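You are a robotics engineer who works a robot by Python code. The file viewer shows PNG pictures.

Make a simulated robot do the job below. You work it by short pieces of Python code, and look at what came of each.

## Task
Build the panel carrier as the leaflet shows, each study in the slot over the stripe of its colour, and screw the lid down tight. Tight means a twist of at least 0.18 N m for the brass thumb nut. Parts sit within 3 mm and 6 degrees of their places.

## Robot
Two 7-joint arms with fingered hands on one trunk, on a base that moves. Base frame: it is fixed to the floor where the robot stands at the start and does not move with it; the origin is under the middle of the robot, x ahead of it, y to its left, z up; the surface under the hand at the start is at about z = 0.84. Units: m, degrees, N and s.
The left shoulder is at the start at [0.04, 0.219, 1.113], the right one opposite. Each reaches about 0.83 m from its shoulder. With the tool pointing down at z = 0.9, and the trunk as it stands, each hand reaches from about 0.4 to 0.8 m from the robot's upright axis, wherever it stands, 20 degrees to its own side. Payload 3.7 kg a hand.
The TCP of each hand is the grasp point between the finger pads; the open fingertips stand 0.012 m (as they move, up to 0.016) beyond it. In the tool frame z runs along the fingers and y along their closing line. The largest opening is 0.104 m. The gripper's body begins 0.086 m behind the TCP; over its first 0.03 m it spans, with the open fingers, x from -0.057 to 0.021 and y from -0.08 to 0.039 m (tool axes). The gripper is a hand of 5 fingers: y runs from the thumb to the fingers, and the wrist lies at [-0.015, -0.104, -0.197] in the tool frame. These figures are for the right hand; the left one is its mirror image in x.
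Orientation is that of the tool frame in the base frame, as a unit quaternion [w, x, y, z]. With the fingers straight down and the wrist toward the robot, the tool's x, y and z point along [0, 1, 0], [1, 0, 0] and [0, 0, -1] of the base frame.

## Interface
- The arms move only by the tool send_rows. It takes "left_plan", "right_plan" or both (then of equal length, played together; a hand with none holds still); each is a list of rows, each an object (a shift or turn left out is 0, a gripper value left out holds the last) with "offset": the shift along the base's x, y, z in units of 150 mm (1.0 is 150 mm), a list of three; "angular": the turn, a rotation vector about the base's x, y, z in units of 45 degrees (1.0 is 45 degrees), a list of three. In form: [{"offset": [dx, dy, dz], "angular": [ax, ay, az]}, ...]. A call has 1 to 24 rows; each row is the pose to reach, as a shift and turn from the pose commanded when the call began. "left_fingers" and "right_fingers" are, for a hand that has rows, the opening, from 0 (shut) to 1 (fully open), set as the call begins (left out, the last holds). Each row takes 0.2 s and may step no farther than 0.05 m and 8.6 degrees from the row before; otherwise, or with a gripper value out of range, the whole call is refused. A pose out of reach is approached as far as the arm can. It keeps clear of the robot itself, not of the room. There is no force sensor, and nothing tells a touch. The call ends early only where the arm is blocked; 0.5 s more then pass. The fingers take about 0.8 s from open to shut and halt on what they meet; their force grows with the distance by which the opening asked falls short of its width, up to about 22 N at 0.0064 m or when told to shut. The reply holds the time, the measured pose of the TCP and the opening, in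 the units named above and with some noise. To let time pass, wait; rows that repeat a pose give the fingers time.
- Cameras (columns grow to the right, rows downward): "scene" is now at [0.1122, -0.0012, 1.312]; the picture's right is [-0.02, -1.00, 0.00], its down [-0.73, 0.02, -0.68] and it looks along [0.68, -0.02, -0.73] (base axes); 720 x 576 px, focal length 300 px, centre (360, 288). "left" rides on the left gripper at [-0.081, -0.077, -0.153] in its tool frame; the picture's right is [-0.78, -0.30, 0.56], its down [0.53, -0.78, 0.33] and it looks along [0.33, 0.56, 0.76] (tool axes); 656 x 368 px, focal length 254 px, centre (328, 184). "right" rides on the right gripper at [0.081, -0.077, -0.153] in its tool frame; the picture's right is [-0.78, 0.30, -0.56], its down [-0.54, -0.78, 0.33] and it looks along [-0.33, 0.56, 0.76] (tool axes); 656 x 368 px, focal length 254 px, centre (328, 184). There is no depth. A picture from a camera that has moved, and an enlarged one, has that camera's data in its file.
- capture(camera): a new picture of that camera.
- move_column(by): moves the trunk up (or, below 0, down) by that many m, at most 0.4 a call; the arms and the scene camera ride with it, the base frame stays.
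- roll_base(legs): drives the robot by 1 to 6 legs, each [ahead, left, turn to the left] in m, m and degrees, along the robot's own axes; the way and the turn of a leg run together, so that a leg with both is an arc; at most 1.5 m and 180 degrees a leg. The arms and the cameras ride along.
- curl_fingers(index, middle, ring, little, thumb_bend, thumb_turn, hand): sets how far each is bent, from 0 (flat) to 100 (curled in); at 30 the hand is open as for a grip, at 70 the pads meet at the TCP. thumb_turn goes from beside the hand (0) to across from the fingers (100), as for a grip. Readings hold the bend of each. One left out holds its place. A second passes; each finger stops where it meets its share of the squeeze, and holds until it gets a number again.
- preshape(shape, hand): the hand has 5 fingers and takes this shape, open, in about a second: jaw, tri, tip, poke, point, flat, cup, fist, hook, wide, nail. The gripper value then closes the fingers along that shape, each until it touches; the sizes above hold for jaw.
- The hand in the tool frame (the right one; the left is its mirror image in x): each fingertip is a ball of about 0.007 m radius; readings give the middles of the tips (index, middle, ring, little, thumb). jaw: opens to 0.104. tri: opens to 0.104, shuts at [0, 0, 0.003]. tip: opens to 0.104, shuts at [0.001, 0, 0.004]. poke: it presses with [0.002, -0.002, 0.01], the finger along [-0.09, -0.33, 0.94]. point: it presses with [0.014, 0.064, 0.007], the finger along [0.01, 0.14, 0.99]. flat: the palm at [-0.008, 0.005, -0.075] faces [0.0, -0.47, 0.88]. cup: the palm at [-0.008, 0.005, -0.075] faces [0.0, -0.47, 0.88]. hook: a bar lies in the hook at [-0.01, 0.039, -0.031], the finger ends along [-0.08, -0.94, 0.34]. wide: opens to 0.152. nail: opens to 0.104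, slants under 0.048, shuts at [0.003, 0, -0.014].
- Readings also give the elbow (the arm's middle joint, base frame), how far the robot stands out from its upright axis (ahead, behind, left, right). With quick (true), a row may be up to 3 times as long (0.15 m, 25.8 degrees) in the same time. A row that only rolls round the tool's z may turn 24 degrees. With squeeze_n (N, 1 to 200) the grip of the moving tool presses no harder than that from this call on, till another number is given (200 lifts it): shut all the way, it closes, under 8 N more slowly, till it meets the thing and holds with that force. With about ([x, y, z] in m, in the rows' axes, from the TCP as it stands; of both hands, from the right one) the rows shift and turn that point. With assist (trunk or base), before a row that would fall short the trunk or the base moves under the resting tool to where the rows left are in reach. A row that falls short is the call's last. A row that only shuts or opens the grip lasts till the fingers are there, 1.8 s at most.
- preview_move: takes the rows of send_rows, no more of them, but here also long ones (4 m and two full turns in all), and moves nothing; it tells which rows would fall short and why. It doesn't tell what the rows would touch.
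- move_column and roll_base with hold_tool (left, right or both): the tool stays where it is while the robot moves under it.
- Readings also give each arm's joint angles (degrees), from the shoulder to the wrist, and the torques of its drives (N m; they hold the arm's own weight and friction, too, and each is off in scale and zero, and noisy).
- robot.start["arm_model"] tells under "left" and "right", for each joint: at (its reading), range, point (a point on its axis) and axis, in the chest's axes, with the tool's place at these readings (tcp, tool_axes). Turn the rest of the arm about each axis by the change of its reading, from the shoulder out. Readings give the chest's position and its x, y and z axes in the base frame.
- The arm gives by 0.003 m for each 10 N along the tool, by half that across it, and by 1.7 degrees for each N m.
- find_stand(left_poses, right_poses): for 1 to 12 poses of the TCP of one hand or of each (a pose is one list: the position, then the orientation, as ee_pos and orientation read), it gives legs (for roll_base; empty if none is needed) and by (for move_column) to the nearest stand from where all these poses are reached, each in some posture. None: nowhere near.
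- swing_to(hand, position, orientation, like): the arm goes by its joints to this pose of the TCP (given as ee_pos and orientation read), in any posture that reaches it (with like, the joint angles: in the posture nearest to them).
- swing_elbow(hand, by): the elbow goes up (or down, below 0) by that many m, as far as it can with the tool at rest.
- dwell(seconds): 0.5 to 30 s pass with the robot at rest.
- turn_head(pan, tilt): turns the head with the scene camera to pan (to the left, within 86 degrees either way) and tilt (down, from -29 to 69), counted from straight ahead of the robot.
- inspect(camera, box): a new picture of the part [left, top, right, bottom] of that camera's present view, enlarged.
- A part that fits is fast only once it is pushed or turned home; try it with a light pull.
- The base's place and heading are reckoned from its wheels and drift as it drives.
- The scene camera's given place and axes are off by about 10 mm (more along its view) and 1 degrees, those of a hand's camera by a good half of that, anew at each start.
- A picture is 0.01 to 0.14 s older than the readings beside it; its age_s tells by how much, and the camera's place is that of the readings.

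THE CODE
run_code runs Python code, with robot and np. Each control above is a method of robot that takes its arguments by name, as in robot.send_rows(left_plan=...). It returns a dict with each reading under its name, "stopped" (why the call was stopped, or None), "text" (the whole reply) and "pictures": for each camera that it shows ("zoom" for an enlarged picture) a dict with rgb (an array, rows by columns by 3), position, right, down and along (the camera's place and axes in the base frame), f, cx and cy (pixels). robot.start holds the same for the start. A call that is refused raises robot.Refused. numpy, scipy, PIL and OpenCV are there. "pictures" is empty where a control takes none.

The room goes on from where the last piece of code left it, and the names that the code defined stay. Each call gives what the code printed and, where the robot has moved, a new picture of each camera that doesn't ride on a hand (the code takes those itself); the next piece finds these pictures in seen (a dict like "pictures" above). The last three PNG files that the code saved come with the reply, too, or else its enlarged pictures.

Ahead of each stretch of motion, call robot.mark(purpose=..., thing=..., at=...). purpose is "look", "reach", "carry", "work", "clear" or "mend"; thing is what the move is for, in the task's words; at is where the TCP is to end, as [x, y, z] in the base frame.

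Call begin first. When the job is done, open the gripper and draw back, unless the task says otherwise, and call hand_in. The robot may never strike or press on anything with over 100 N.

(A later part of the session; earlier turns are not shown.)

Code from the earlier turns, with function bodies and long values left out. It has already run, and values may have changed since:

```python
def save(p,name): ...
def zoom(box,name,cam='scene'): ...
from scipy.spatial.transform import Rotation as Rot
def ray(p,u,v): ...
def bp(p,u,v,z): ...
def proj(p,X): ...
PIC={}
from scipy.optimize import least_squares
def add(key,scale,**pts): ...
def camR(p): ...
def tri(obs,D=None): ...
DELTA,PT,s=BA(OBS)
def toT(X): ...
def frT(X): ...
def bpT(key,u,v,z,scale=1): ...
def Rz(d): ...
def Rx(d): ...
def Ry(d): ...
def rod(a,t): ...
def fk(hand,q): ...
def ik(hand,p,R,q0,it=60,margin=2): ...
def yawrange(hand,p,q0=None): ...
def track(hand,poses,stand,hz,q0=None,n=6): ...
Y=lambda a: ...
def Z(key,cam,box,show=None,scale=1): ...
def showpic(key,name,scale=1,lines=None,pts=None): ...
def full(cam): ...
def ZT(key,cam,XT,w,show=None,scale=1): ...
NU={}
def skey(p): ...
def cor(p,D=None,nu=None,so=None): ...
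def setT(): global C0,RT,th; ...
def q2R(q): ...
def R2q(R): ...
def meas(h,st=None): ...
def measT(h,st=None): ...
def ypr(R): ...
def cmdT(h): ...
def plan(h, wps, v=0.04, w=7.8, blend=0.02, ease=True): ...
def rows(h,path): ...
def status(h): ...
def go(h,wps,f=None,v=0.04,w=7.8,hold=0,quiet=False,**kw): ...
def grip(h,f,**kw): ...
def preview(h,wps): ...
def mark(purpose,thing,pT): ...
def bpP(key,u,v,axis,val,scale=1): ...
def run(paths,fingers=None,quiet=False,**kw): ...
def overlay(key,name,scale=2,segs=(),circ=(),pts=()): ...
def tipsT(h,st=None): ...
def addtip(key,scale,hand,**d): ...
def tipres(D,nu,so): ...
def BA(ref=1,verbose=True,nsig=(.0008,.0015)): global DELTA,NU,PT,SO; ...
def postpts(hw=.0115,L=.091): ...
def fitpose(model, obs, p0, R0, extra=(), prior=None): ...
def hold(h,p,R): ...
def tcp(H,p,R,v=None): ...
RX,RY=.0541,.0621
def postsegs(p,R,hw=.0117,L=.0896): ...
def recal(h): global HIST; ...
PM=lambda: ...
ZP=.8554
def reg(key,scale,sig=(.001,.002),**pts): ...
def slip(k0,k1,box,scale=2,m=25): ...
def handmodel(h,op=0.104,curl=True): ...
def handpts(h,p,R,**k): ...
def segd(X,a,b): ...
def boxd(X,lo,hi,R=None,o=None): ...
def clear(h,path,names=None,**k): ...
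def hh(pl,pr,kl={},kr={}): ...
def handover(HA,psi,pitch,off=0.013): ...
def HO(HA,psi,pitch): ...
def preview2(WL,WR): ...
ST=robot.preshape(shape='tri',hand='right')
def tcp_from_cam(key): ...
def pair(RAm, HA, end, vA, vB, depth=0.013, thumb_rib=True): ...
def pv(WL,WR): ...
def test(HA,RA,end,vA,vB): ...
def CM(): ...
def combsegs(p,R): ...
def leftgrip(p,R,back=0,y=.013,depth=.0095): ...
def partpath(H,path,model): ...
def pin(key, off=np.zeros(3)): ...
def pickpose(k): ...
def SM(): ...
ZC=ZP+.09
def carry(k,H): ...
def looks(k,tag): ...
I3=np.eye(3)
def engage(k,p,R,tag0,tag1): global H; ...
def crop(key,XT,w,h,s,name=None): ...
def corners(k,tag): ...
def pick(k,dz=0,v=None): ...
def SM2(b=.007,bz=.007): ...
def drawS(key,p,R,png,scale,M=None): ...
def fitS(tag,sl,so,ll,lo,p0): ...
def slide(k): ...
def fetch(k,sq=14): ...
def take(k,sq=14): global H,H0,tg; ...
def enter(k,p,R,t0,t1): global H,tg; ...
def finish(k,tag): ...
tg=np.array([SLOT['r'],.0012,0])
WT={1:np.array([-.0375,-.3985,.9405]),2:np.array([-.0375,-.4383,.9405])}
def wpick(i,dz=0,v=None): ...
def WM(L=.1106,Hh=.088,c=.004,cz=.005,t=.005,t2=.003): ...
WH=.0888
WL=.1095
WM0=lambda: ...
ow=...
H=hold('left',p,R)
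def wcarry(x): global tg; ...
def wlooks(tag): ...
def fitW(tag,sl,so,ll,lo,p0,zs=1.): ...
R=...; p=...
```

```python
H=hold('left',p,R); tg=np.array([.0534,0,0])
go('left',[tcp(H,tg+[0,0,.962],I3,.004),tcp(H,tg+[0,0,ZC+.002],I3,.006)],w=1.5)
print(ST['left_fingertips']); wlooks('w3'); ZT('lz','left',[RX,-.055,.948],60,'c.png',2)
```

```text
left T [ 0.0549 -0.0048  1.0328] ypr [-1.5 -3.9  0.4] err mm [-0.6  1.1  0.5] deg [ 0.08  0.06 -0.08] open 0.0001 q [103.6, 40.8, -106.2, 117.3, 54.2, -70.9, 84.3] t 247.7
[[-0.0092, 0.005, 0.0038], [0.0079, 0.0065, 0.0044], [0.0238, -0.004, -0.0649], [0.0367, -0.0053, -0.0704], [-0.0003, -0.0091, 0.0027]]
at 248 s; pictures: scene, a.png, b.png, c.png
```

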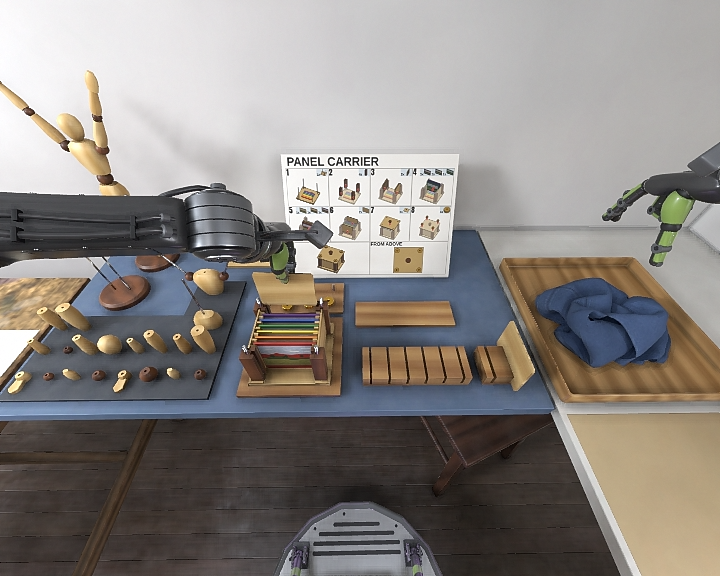

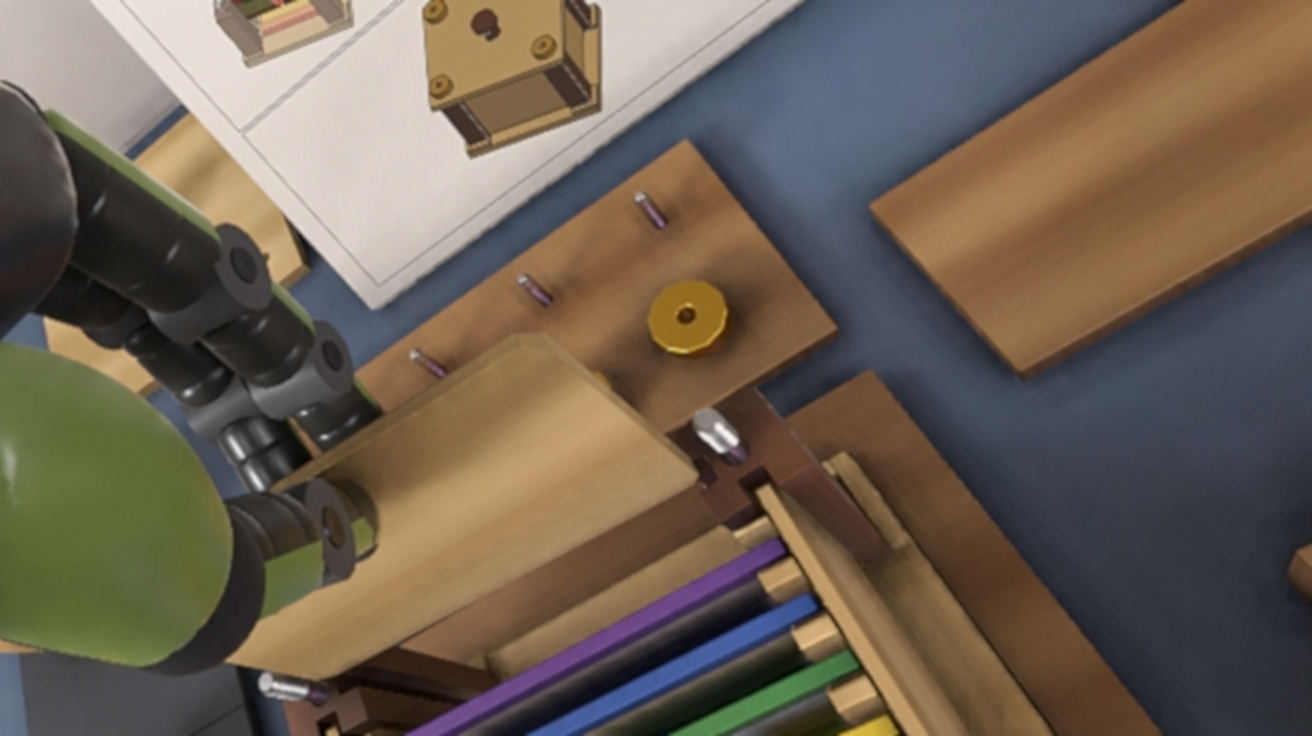

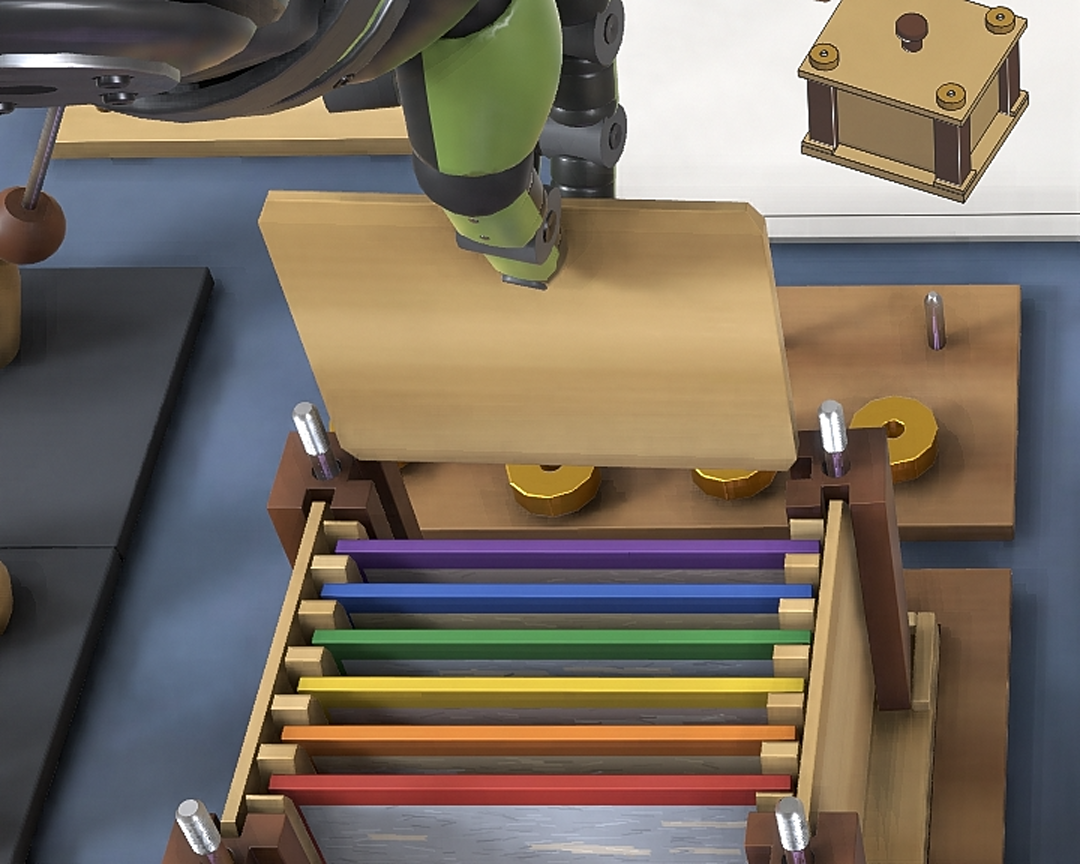

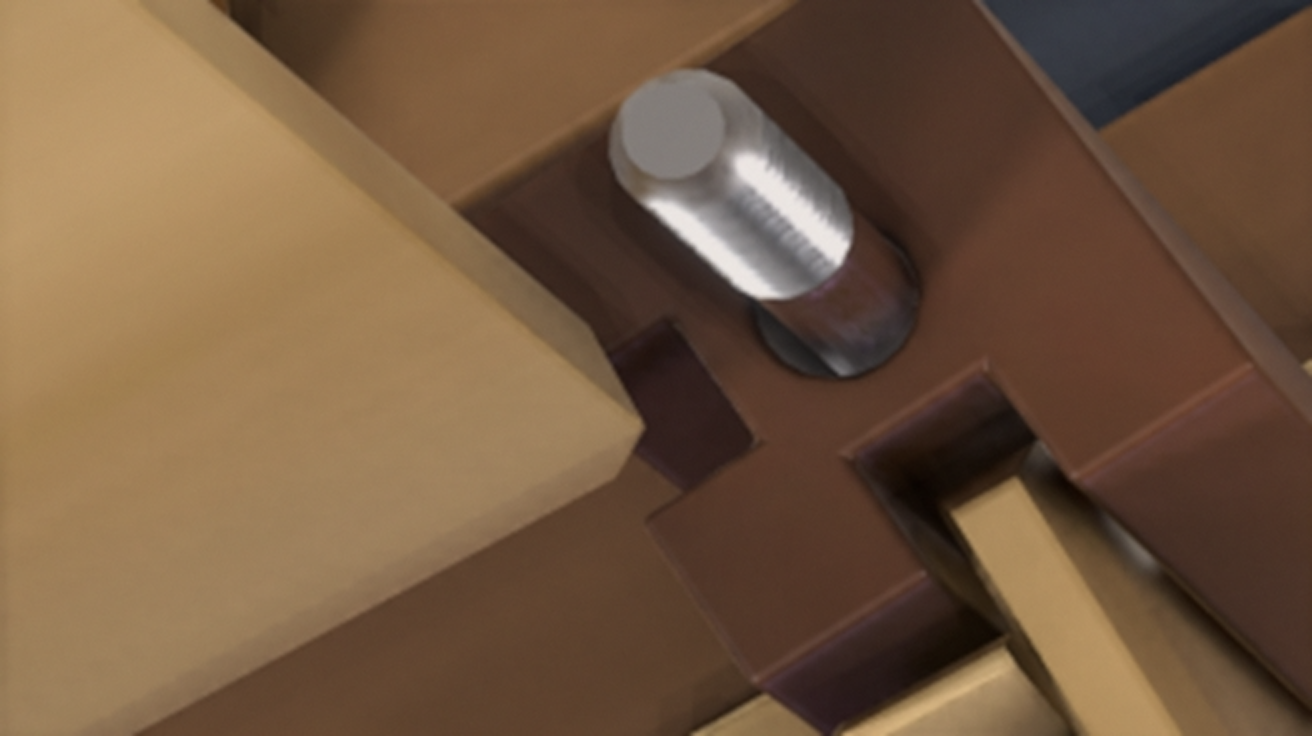

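```python
p,R=fitW('w3',dict(tBL=(305,409),tBR=(831,407),tFL=(190,808),tFR=(789,806),n4=(893,428)),
 dict(TLb=(269,191),TL=(267,198),UL=(258,221),TRb=(748,202),TR=(749,210),URb=(765,218),UR=(766,232),DL=(340,446),BL=(356,459),DR=(797,457),BR=(785,472)),
 dict(tBR=(705,419),n4=(686,315),tBL=(263,683)),
 dict(TRb=(517,335),TR=(520,344),URb=(546,334),UR=(552,353),DR=(700,476)),tg+[0,0,ZC+.002])
NU[skey(PIC['lz'])]
zb=(p+R@WM0()['BR'])[2]; print(zb)
print('BR',bpT('lz',618,478,zb,2),'DR',bpT('lz',645,427,zb+.006,2),'DRb',bpT('lz',586,326,zb+.006,2))
print([bpT('lz',*uv,ZC,2).round(4) for uv in[(672,318),(760,441),(647,521)]])
```

```text
reg sw3 [-0.3  0.2 -0.4 -0.  -0.6 -3.8] res [-0.6 -0.1 -0.9  0.6  0.1  0.2  0.4 -0.4  1.  -0.2]
pin [ 0.9  0.6  0.2  2.5 -0.   0.2]
reg lw3 [ 0.2  0.8  1.1  0.7  0.5 -1.2] res [-0.5  0.6  0.  -1.3  0.9  0. ]
cam tcp [ 0.0557 -0.0049  1.0318] [ 0.0555 -0.0059  1.0323]
fit p [0.0527 0.0013 0.9493] rot xyz deg vs nominal [ 0.66 -0.1  -1.58] extra [] sd mm [0.6  0.29 0.68] deg [0.16 0.19 0.2 ]
 res [ 1.  -1.4 -0.   0.5 -0.1  0.2  0.6 -0.8 -1.3  0.5  1.3 -0.4 -1.2  1.2 -1.3  0.3  1.3  0.2 -0.7  0.4  0.2 -1.5 -0.   0.1  1.2  0.1 -0.  -0.2]
fit p [0.0526 0.0012 0.9496] rot xyz deg vs nominal [ 0.69 -0.18 -1.55] extra [] sd mm [0.38 0.2  0.46] deg [0.13 0.16 0.16]
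 res [ 1.1 -1.3  0.1  0.6 -0.   0.3  0.9 -0.7 -0.9  0.6  1.7 -0.3 -0.9  1.3 -1.3  0.2  1.3  0.1 -0.5  0.4  0.4 -1.6 -1.8 -1.   0.2  1.6 -1.6 -1.3  1.4
  0.8 -0.4  0.7 -0.   0.1  1.3  0.1 -0.  -0.2]
[0.0541 0.0559 0.9502]
[ 0.0511 -0.0535  0.9489]
0.948922946446817
BR [ 0.0501 -0.0509  0.9489] DR [ 0.0491 -0.0537  0.9549] DRb [ 0.054  -0.0538  0.9549]
[array([ 0.0564, -0.0558,  0.9454]), array([ 0.0498, -0.0562,  0.9454]), array([ 0.0493, -0.0505,  0.9454])]
at 248 s; pictures: none, as the robot has not moved
```

```python
H=hold('left',p,R); tg=np.array([.0532,0,0])
go('left',[tcp(H,tg+[0,0,ZC+.002],I3,.002),tcp(H,tg+[0,0,ZC-.008],I3,.003)],w=1.3)
print(ST['left_fingertips']); wlooks('w4'); ZT('lz','left',[RX,-.055,.948],60,'c.png',2)
```

```text
left T [ 0.057  -0.007   1.0241] ypr [-0.2 -4.1 -0.5] err mm [ 0.5 -0.9  3.9] deg [-0.12 -0.32 -0.35] open 0.0004 q [103.2, 40.3, -107.4, 116.9, 53.0, -69.9, 86.7] t 249.2
[[-0.0092, 0.0065, 0.0038], [0.0079, 0.0065, 0.0044], [0.0238, -0.004, -0.0649], [0.0367, -0.0053, -0.0704], [-0.0003, -0.0091, 0.0027]]
at 249 s; pictures: scene, a.png, b.png, c.png
```

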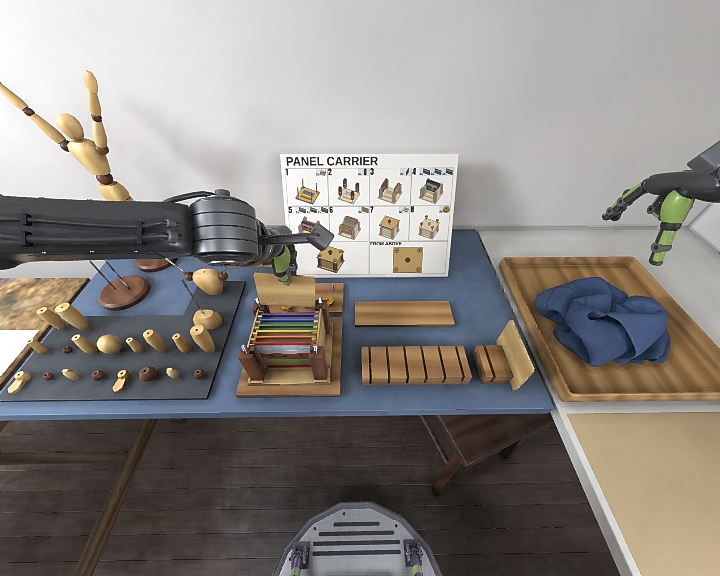

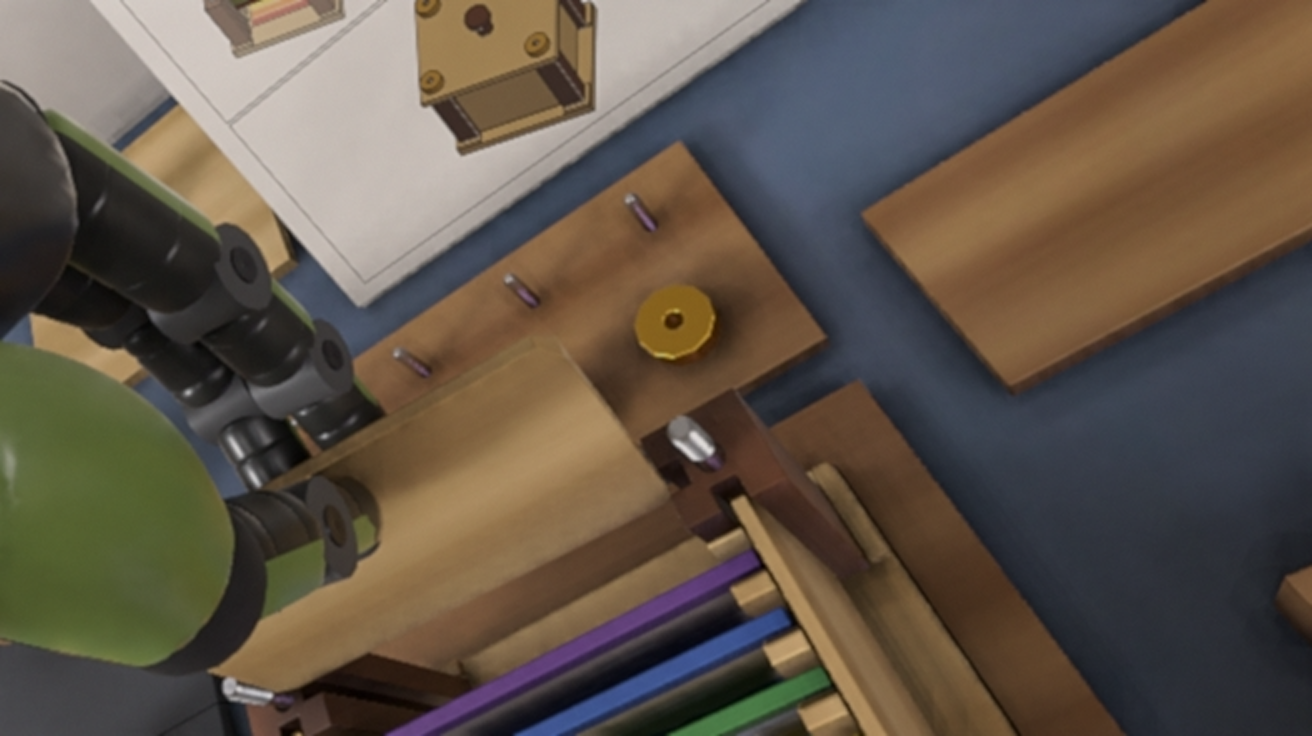

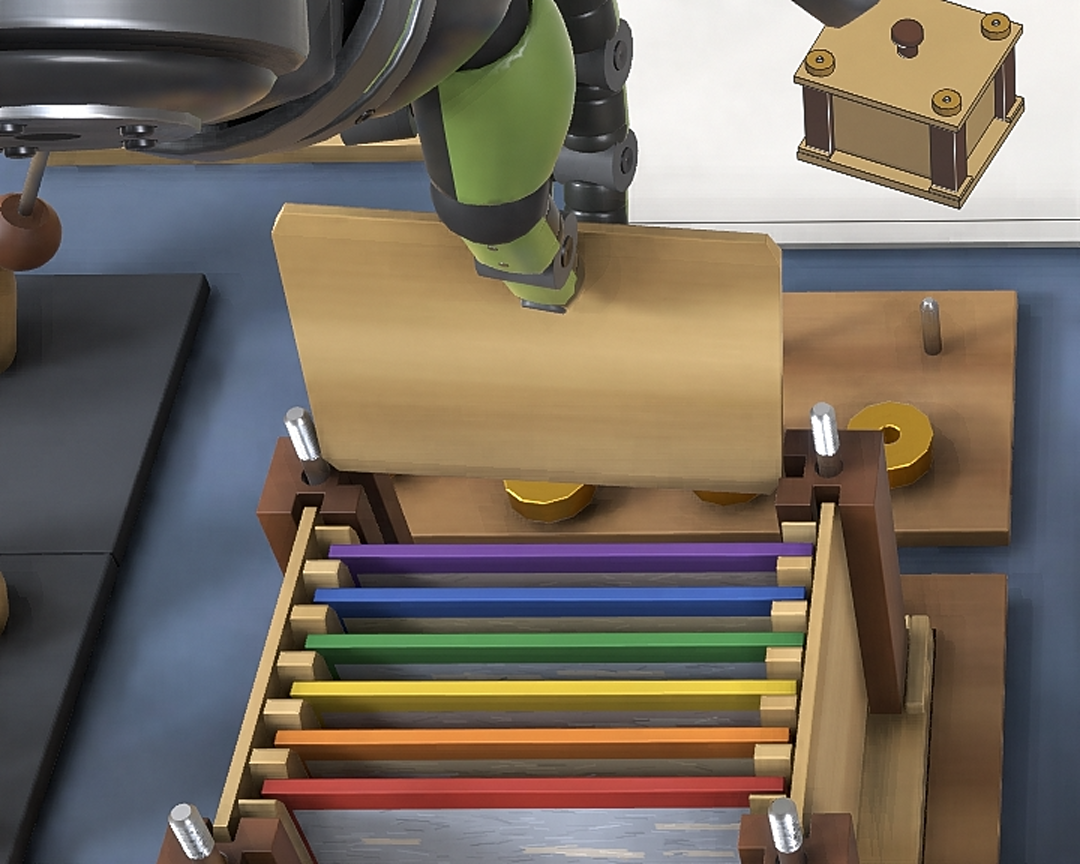

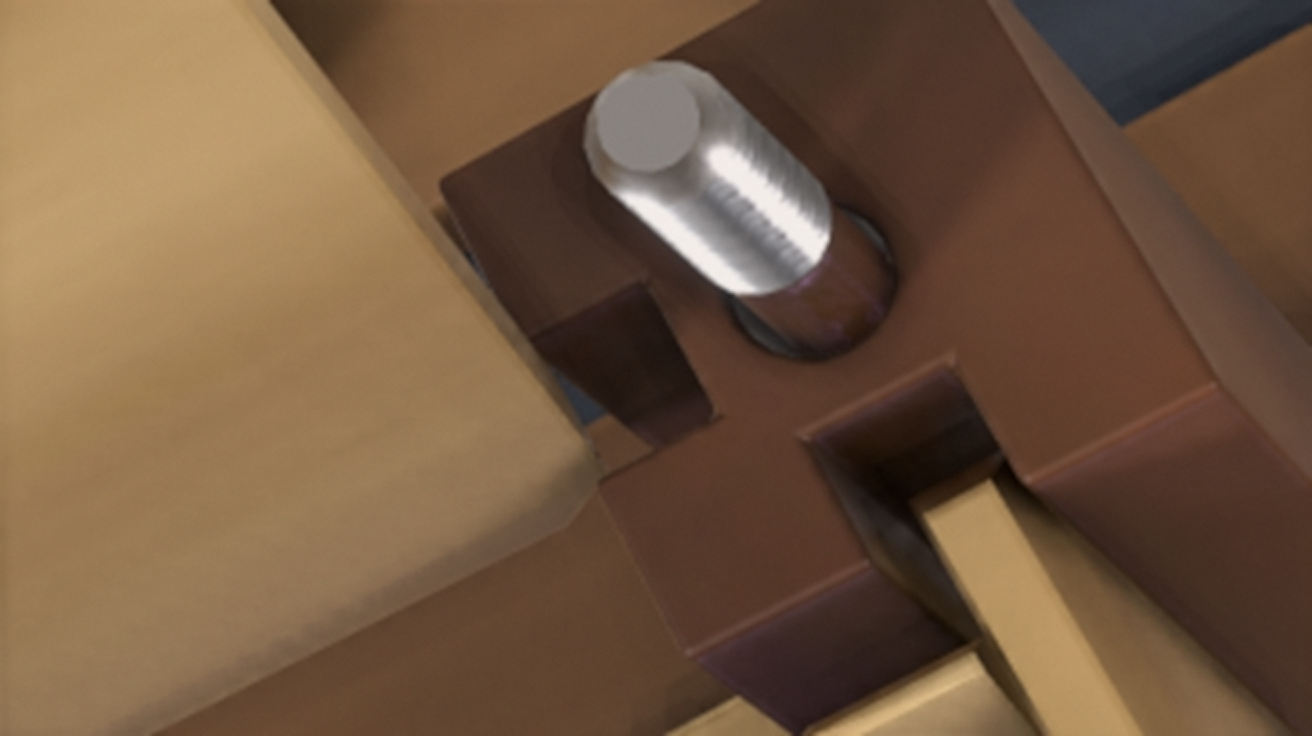

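```python
ZT('lzl','left',[RX,.055,.948],60,'c.png',2)
c,_=cmdT('left'); mark('mend','wall',c+[0,0,.015])
go('left',[(c+[0,0,.015],None,.006)])
print(ST['left_fingertips']); wlooks('w5')
```

```text
left T [ 0.0571 -0.0065  1.0349] ypr [-0.2 -3.8 -0.4] err mm [ 0.5 -0.4 -0.3] deg [-0.08 -0.   -0.35] open 0.0004 q [104.3, 40.5, -106.4, 117.0, 55.0, -70.9, 85.6] t 251.1
[[-0.0092, 0.0065, 0.0038], [0.0079, 0.0065, 0.0044], [0.0238, -0.004, -0.0649], [0.0367, -0.0053, -0.0704], [-0.0003, -0.0091, 0.0027]]
at 251 s; pictures: scene, c.png, a.png, b.png
```

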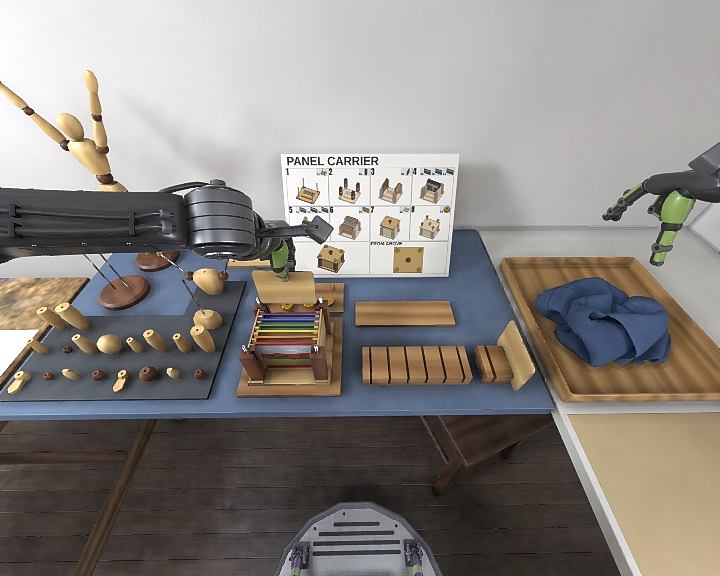

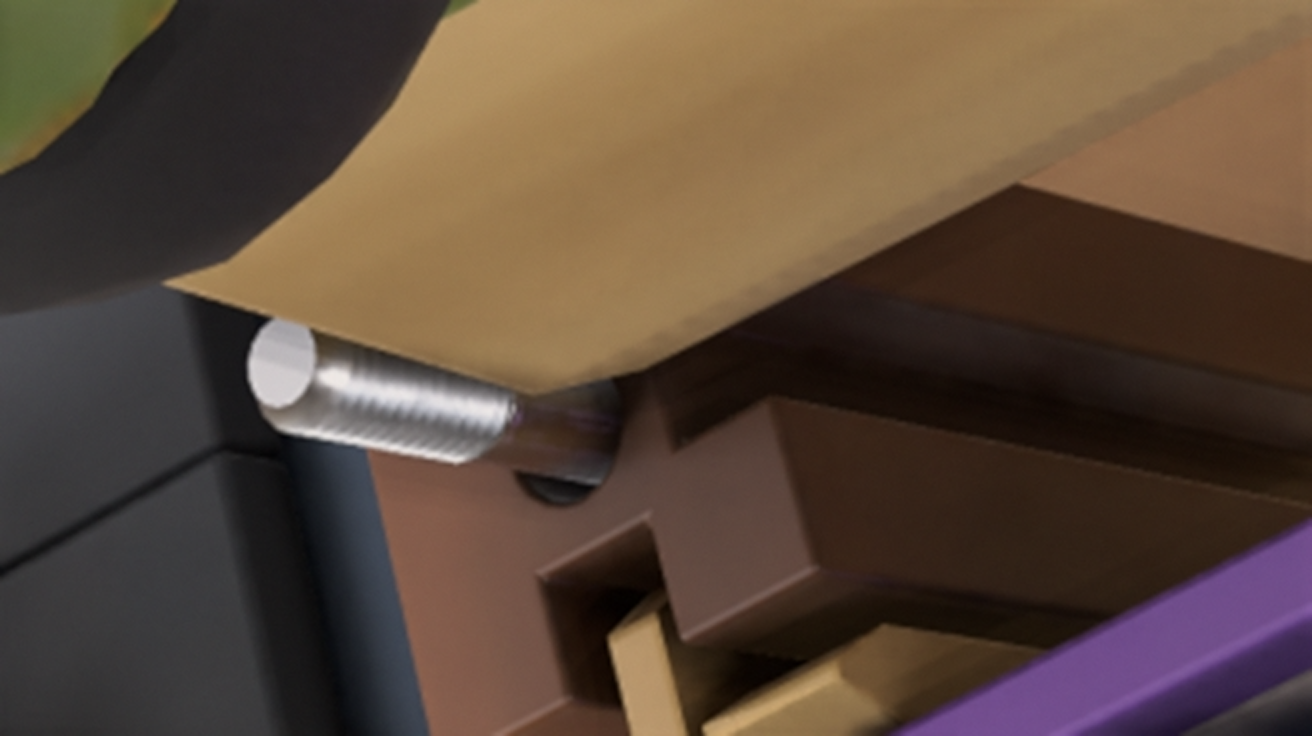

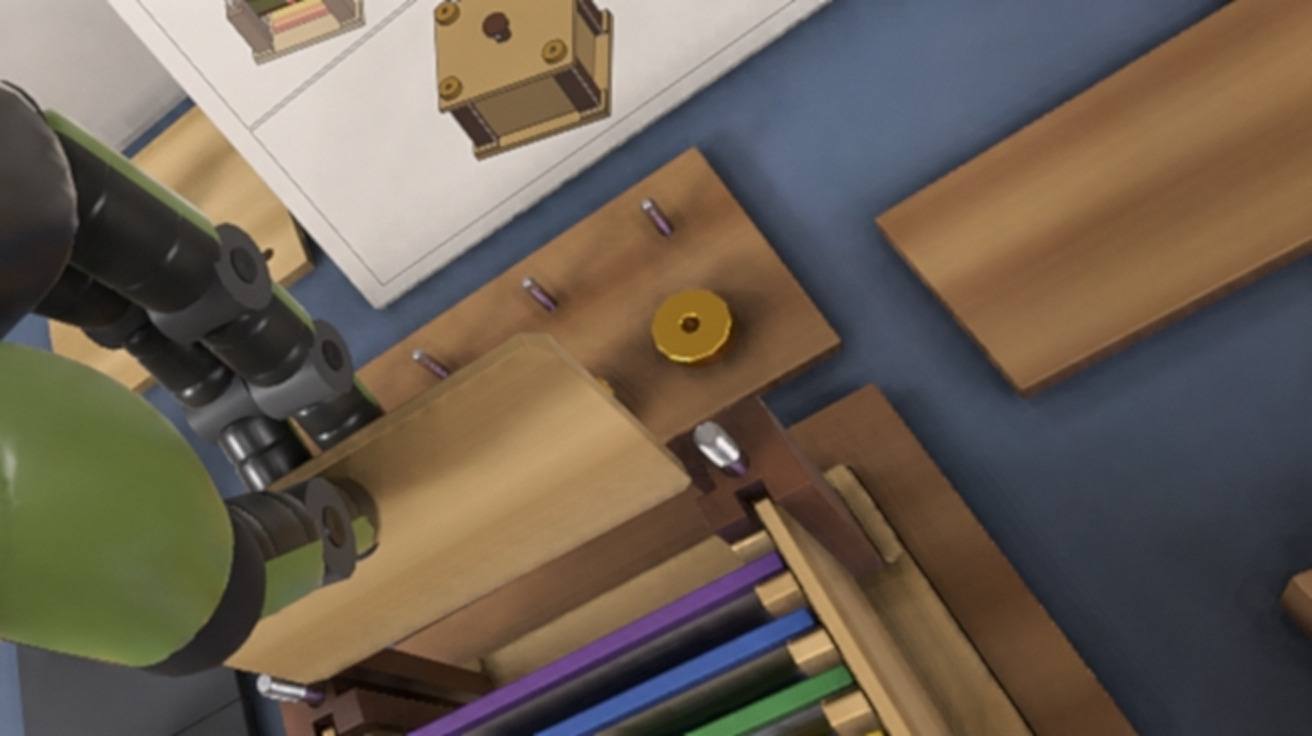

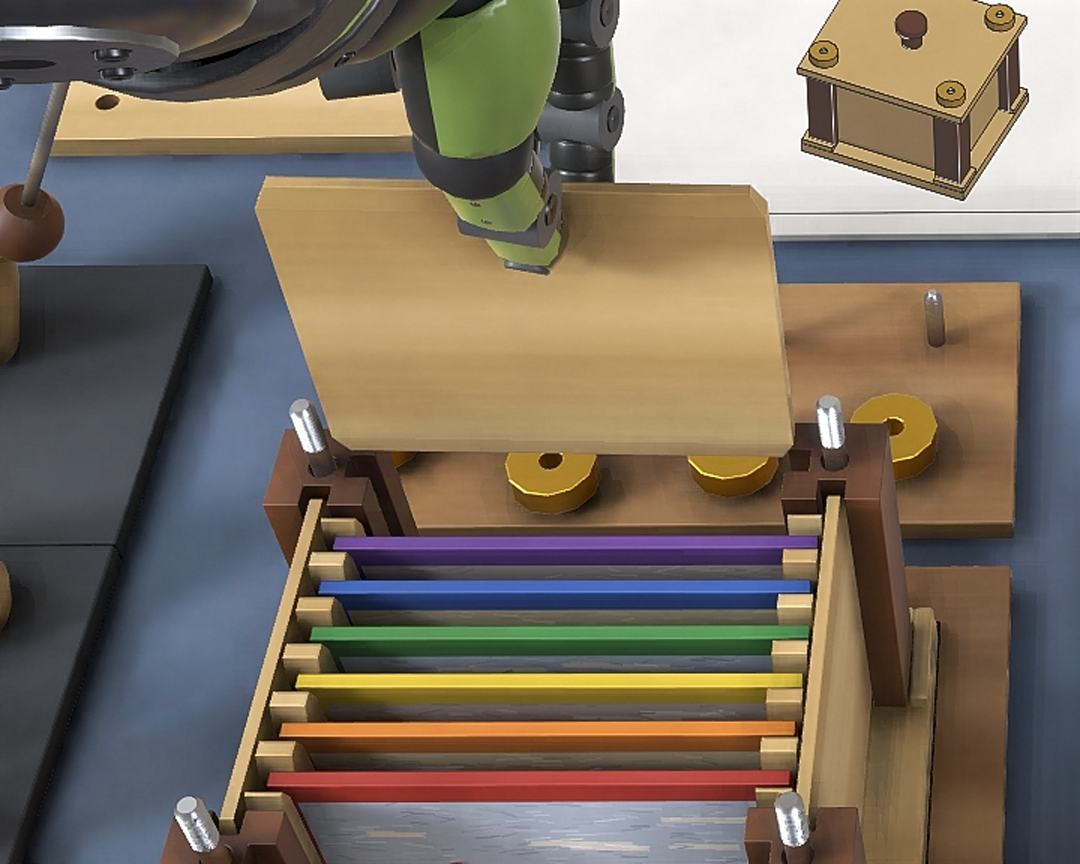

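```python
ZT('lzl','left',[RX,.053,.948],50,'a.png',2); ZT('lzr','left',[RX,-.053,.948],50,'c.png',2); ZT('sz','scene',[RX,0,.948],72,'b.png',1.5)
```

```text
at 251 s; pictures: a.png, c.png, b.png
```

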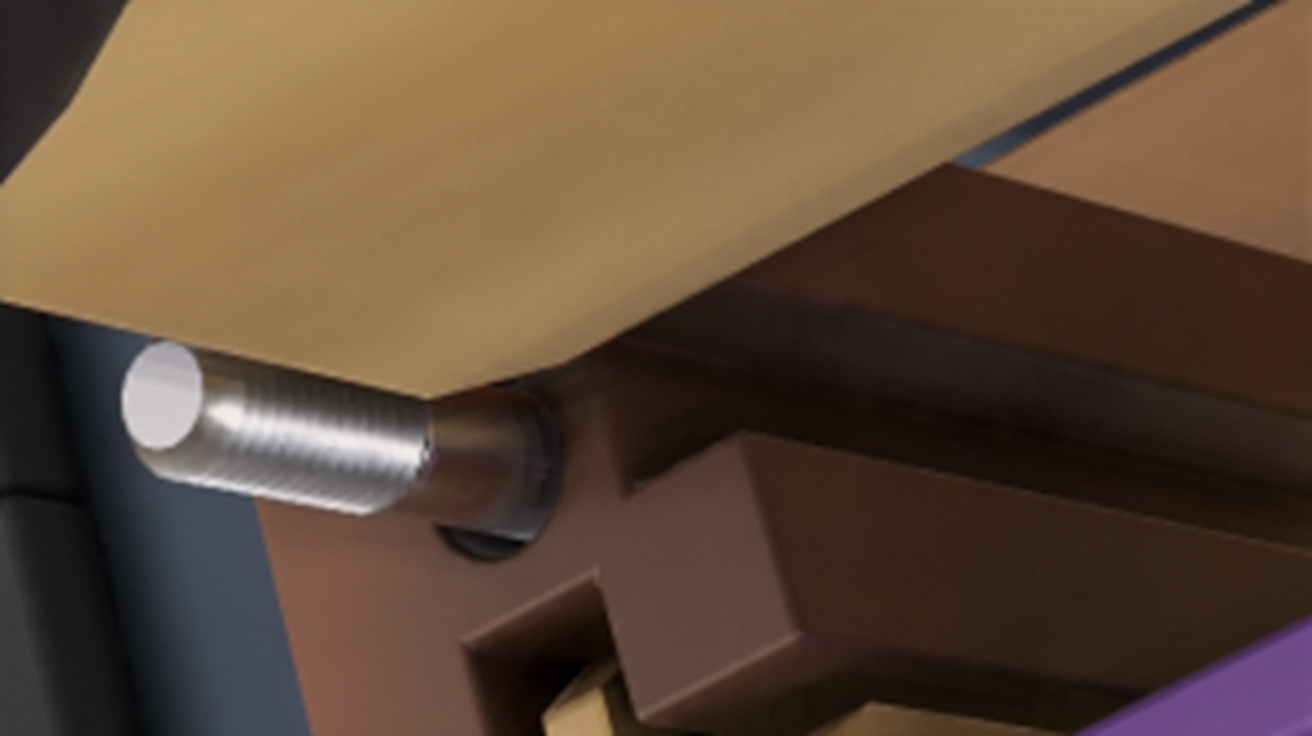

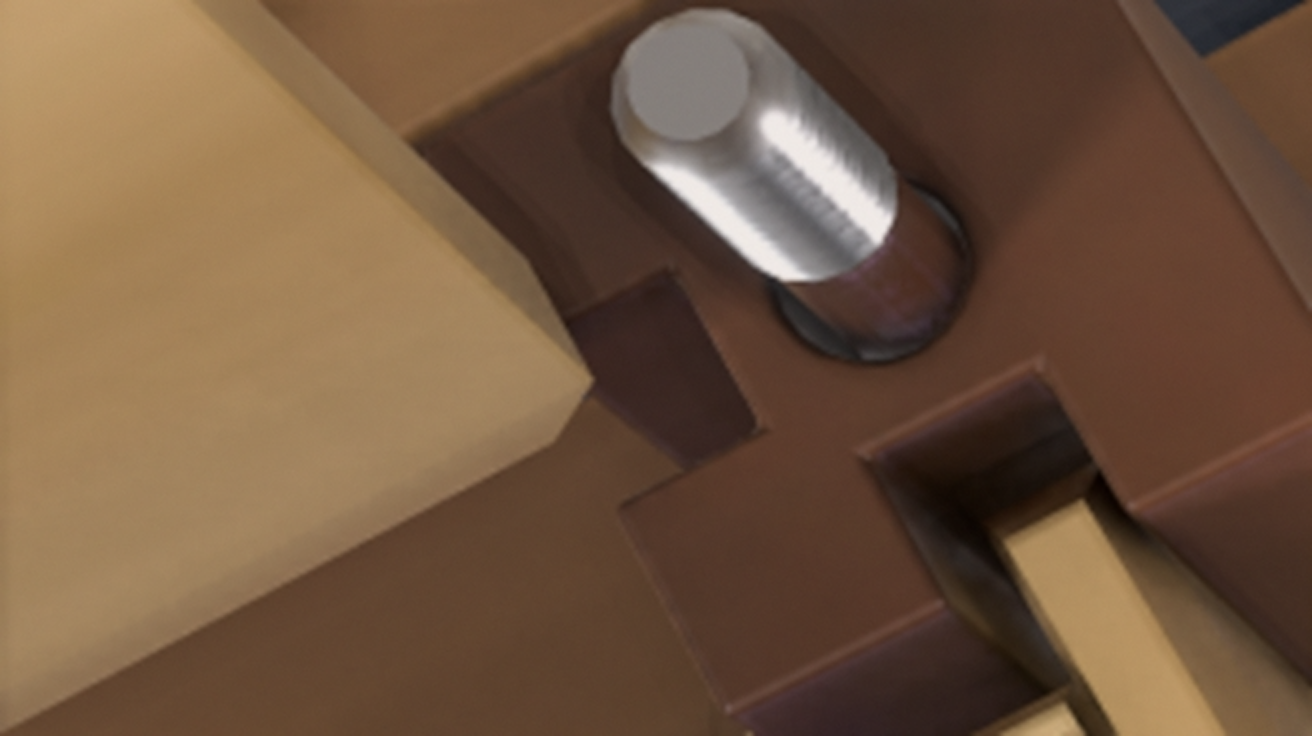

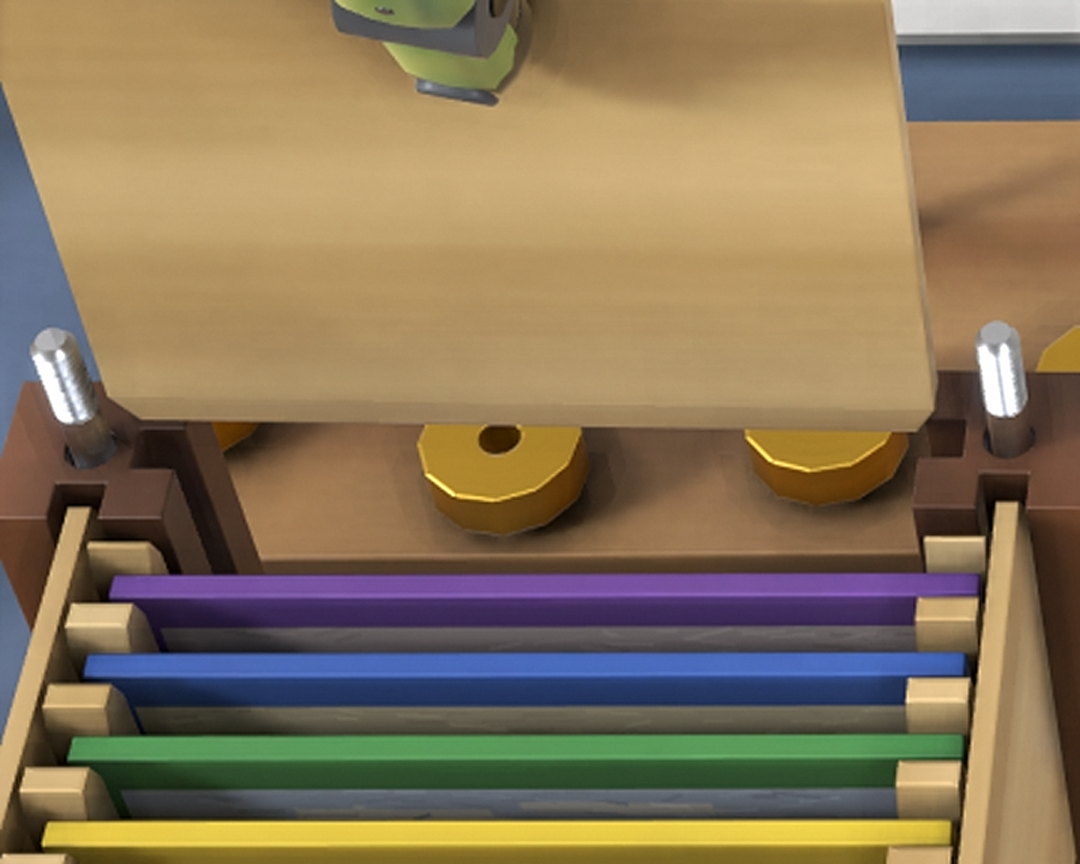

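```python
def joint(model,p0,R0,wobs,pobs,Z0,fixed={},prior=None,show=True):
    # wobs/pobs: {key:(scale,{name:uv})}; free points have known z (Z0[name]); fixed: name->XT soft
    keys=list(dict.fromkeys(list(wobs)+list(pobs))); sk=list(dict.fromkeys(skey(PIC[k]) for k in keys))
    names=sorted({n for k in pobs for n in pobs[k][1]}); X0=[]
    for n in names:
        k=[k for k in pobs if n in pobs[k][1]][0]; X0.append(bpT(k,*pobs[k][1][n],Z0[n] if n in Z0 else Z0[None],pobs[k][0]))
    X0=np.array(X0); M=model(); n0=np.array([NU.get(s,np.zeros(6)) for s in sk]); ns=len(sk)*6
    def f(x):
        nu={s:n0[i]+x[6+6*i:12+6*i]*.001 for i,s in enumerate(sk)}; X=X0.copy(); X[:,:2]+=x[6+ns:].reshape(-1,2)*.001
        R=Rot.from_rotvec(x[3:6]*.01).as_matrix()@R0; r=[]
        for k in keys:
            C=cor(PIC[k],None,nu); w=min(1,900/C['f'])
            if k in wobs:
                s,d=wobs[k]
                for n,uv in d.items(): r+=list((proj(C,frT(p0+x[:3]*.001+R@M[n]))-np.array(uv)/s)*w**.7/.6)
            if k in pobs:
                s,d=pobs[k]
                for n,uv in d.items(): r+=list((proj(C,frT(X[names.index(n)]))-np.array(uv)/s)*w**.7/.6)
        for i in range(len(sk)): r+=list(x[6+6*i:9+6*i]/.7)+list(x[9+6*i:12+6*i]/2)
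        for n,P in fixed.items():
            if n in names: r+=list((X[names.index(n),:2]-P[:2])/.0005)
        if prior is not None: r+=list(x[:6]/np.array(prior))
        return np.array(r)
    s=least_squares(f,np.zeros(6+ns+2*len(names)),loss='soft_l1'); x=s.x
    for i,q in enumerate(sk): NU[q]=n0[i]+x[6+6*i:12+6*i]*.001
    X=X0.copy(); X[:,:2]+=x[6+ns:].reshape(-1,2)*.001; p=p0+x[:3]*.001; R=Rot.from_rotvec(x[3:6]*.01).as_matrix()@R0
    print('p',p,'rot',np.degrees(x[3:6]*.01).round(2),'nu',x[6:6+ns].round(1)); 
    if show: print(s.fun.round(1))
    P=dict(zip(names,X)); print({n:(v[:2]*1000).round(1).tolist() for n,v in P.items()})
    return p,R,P
print([skey(PIC[k]) for k in('lw5','lzl','lzr','sw5','sz')])
reg('sw5',1.5,tBL=(302,406),tBR=(828,403),tFL=(188,804),tFR=(789,801),n4=(893,426)); pin('lw5')
wobs={'lzl':(2,dict(DL=(436,397),BL=(566,362))),'lzr':(2,dict(DR=(593,379),BR=(552,442),DRb=(526,260))),
 'sz':(1.5,dict(DL=(108,396),BL=(140,419),DR=(935,409),BR=(913,432))),
 'sw5':(1.5,dict(TLb=(266,176),TL=(265,184),UL=(256,207),TRb=(750,185),TR=(750,193),URb=(767,200),UR=(767,215))),
 'lw5':(2,dict(TRb=(520,334),URb=(551,334)))}
pobs={'lzl':(2,dict(tBL=(162,395),gLf0=(626,494),gLf1=(744,432),cL=(799,633),kL1=(597,571),kL0=(466,645))),
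 'lzr':(2,dict(tBR=(688,80),gRb0=(675,268),gRf0=(766,430),gRf1=(621,511),cR=(730,712),kR1=(862,455),kR0=(1040,357))),
 'sz':(1.5,dict(tBL=(50,340),tBR=(996,333),gLb0=(139,429),gLf0=(131,468),gLf1=(175,469),gLb1=(184,429),cL=(163,516),kL0=(55,485),kL1=(104,484),gRb0=(965,420),gRf0=(963,457),gRf1=(918,458),gRb1=(920,420),cR=(914,506),kR1=(981,474),kR0=(1027,473))),
 'sw5':(1.5,dict(n4=(893,426))),'lw5':(2,dict(n4=(690,324)))}
ZZ={None:ZC,'tBL':.9668,'tBR':.9668,'tFL':.9668,'tFR':.9668,'n4':.8601,'n3':.8601,'n2':.8601}
FX={n:toT(PT[n]) for n in('n4','n3','n2')}
p,R,P=joint(WM0,np.array([.053,.002,.953]),I3,wobs,pobs,ZZ,FX)
for s in(1,-1): print((p+R@[0,s*WL/2,0]).round(4))
print(cmdT('left')[0])
```

```text
[('left', np.float64(0.4924), np.float64(0.1447), np.float64(1.1845), np.float64(0.494), np.float64(0.4798), np.float64(-0.725)), ('left', np.float64(0.4924), np.float64(0.1447), np.float64(1.1845), np.float64(0.494), np.float64(0.4798), np.float64(-0.725)), ('left', np.float64(0.4924), np.float64(0.1447), np.float64(1.1845), np.float64(0.494), np.float64(0.4798), np.float64(-0.725)), ('scene', np.float64(0.2116), np.float64(0.0196), np.float64(1.422), np.float64(0.6578), np.float64(0.1676), np.float64(-0.7343)), ('scene', np.float64(0.2116), np.float64(0.0196), np.float64(1.422), np.float64(0.6578), np.float64(0.1676), np.float64(-0.7343))]
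reg sw5 [-0.2  1.2 -0.6  0.7 -0.2 -1.7] res [-0.1 -0.2  0.1  0.3  0.1  0.6 -0.2 -0.1  0.1 -0.9]
pin [ 1.3 -0.2  0.9  0.2 -0.5 -2. ]
p [0.0552 0.0017 0.9502] rot [ 1.48  0.07 -0.35] nu [-0.8  0.  -0.2 -0.4  2.1  0.2  0.2  0.2  0.7  1.   0.1 -0.2]
[-2.8  0.4  0.4 -0.3  0.3 -0.3  0.3 -0.3  0.2 -0.1  0.3 -0.3 -0.3  0.4  0.2  0.2  0.7  0.2 -0.7  0.8  0.4 -0.5 -0.1 -0.  -0.2  0.3  0.  -0.1 -0.2
  0.1  0.1 -0.   0.3  0.1 -0.2  0.4 -0.3 -0.3  1.3 -0.1 -0.5 -0.5  0.6 -0.8 -1.1  0.7  0.1  0.2 -0.   0.  -1.3  0.4 -0.6 -0.  -0.   0.  -1.4  0.3
 -0.1 -0.8  1.3 -0.9  1.2 -0.6 -0.1  0.2  0.6  0.2 -0.   0.  -0.4 -0.2 -0.7 -1.2  1.7 -1.1  2.1 -0.2  0.5  1.1  0.   1.   0.3 -0.4 -0.7  0.9  0.8
  0.8 -0.9  1.8 -0.6  0.6 -0.4 -0.4 -2.9 -1.1 -0.  -1.2 -1.2  0.  -0.2 -0.2  1.1  0.1  0.3  0.3  1.   0.5  0.1 -0.1 -0.2 -0.2]
{'cL': [42.1, 49.9], 'cR': [43.2, -50.2], 'gLb0': [57.2, 55.8], 'gLb1': [57.2, 49.8], 'gLf0': [50.3, 55.9], 'gLf1': [50.2, 49.8], 'gRb0': [58.1, -56.2], 'gRb1': [58.0, -49.8], 'gRf0': [51.4, -56.1], 'gRf1': [51.3, -50.3], 'kL0': [47.9, 65.2], 'kL1': [48.0, 58.3], 'kR0': [49.0, -65.5], 'kR1': [49.0, -58.6], 'n4': [136.7, -65.0], 'tBL': [54.6, 62.3], 'tBR': [55.1, -62.3]}
[0.0555 0.0565 0.9516]
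[ 0.0548 -0.053   0.9488]
[ 0.0565 -0.0061  1.0352]
at 251 s; pictures: none, as the robot has not moved
```

```python
H=hold('left',p,R); tg=np.array([.0542,-.0001,0]); Rw=Rz(.5)
mark('carry','wall',tcp(H,tg+[0,0,ZP+.008],Rw)[0])
go('left',[tcp(H,tg+[0,0,ZC+.001],Rw,.002)],w=1.3)
def wz(x):
    ZT('lzl','left',[x,.053,.948],50,'a.png',2); ZT('lzr','left',[x,-.053,.948],50,'c.png',2); ZT('sz','scene',[x,0,.948],72 if x>0 else 85,'b.png',1.5)
wz(RX); print(ST['left_fingertips'])
```

```text
left T [ 0.0545 -0.0064  1.0314] ypr [ 1.1 -3.6 -1.8] err mm [-1.1 -0.7 -0.2] deg [0.08 0.25 0.06] open 0.0004 q [103.4, 41.2, -106.2, 117.4, 54.2, -70.6, 87.4] t 252.2
[[-0.0092, 0.0065, 0.0038], [0.0079, 0.0065, 0.0044], [0.0238, -0.004, -0.0649], [0.0367, -0.0053, -0.0704], [-0.0003, -0.0091, 0.0027]]
at 252 s; pictures: scene, a.png, c.png, b.png
```

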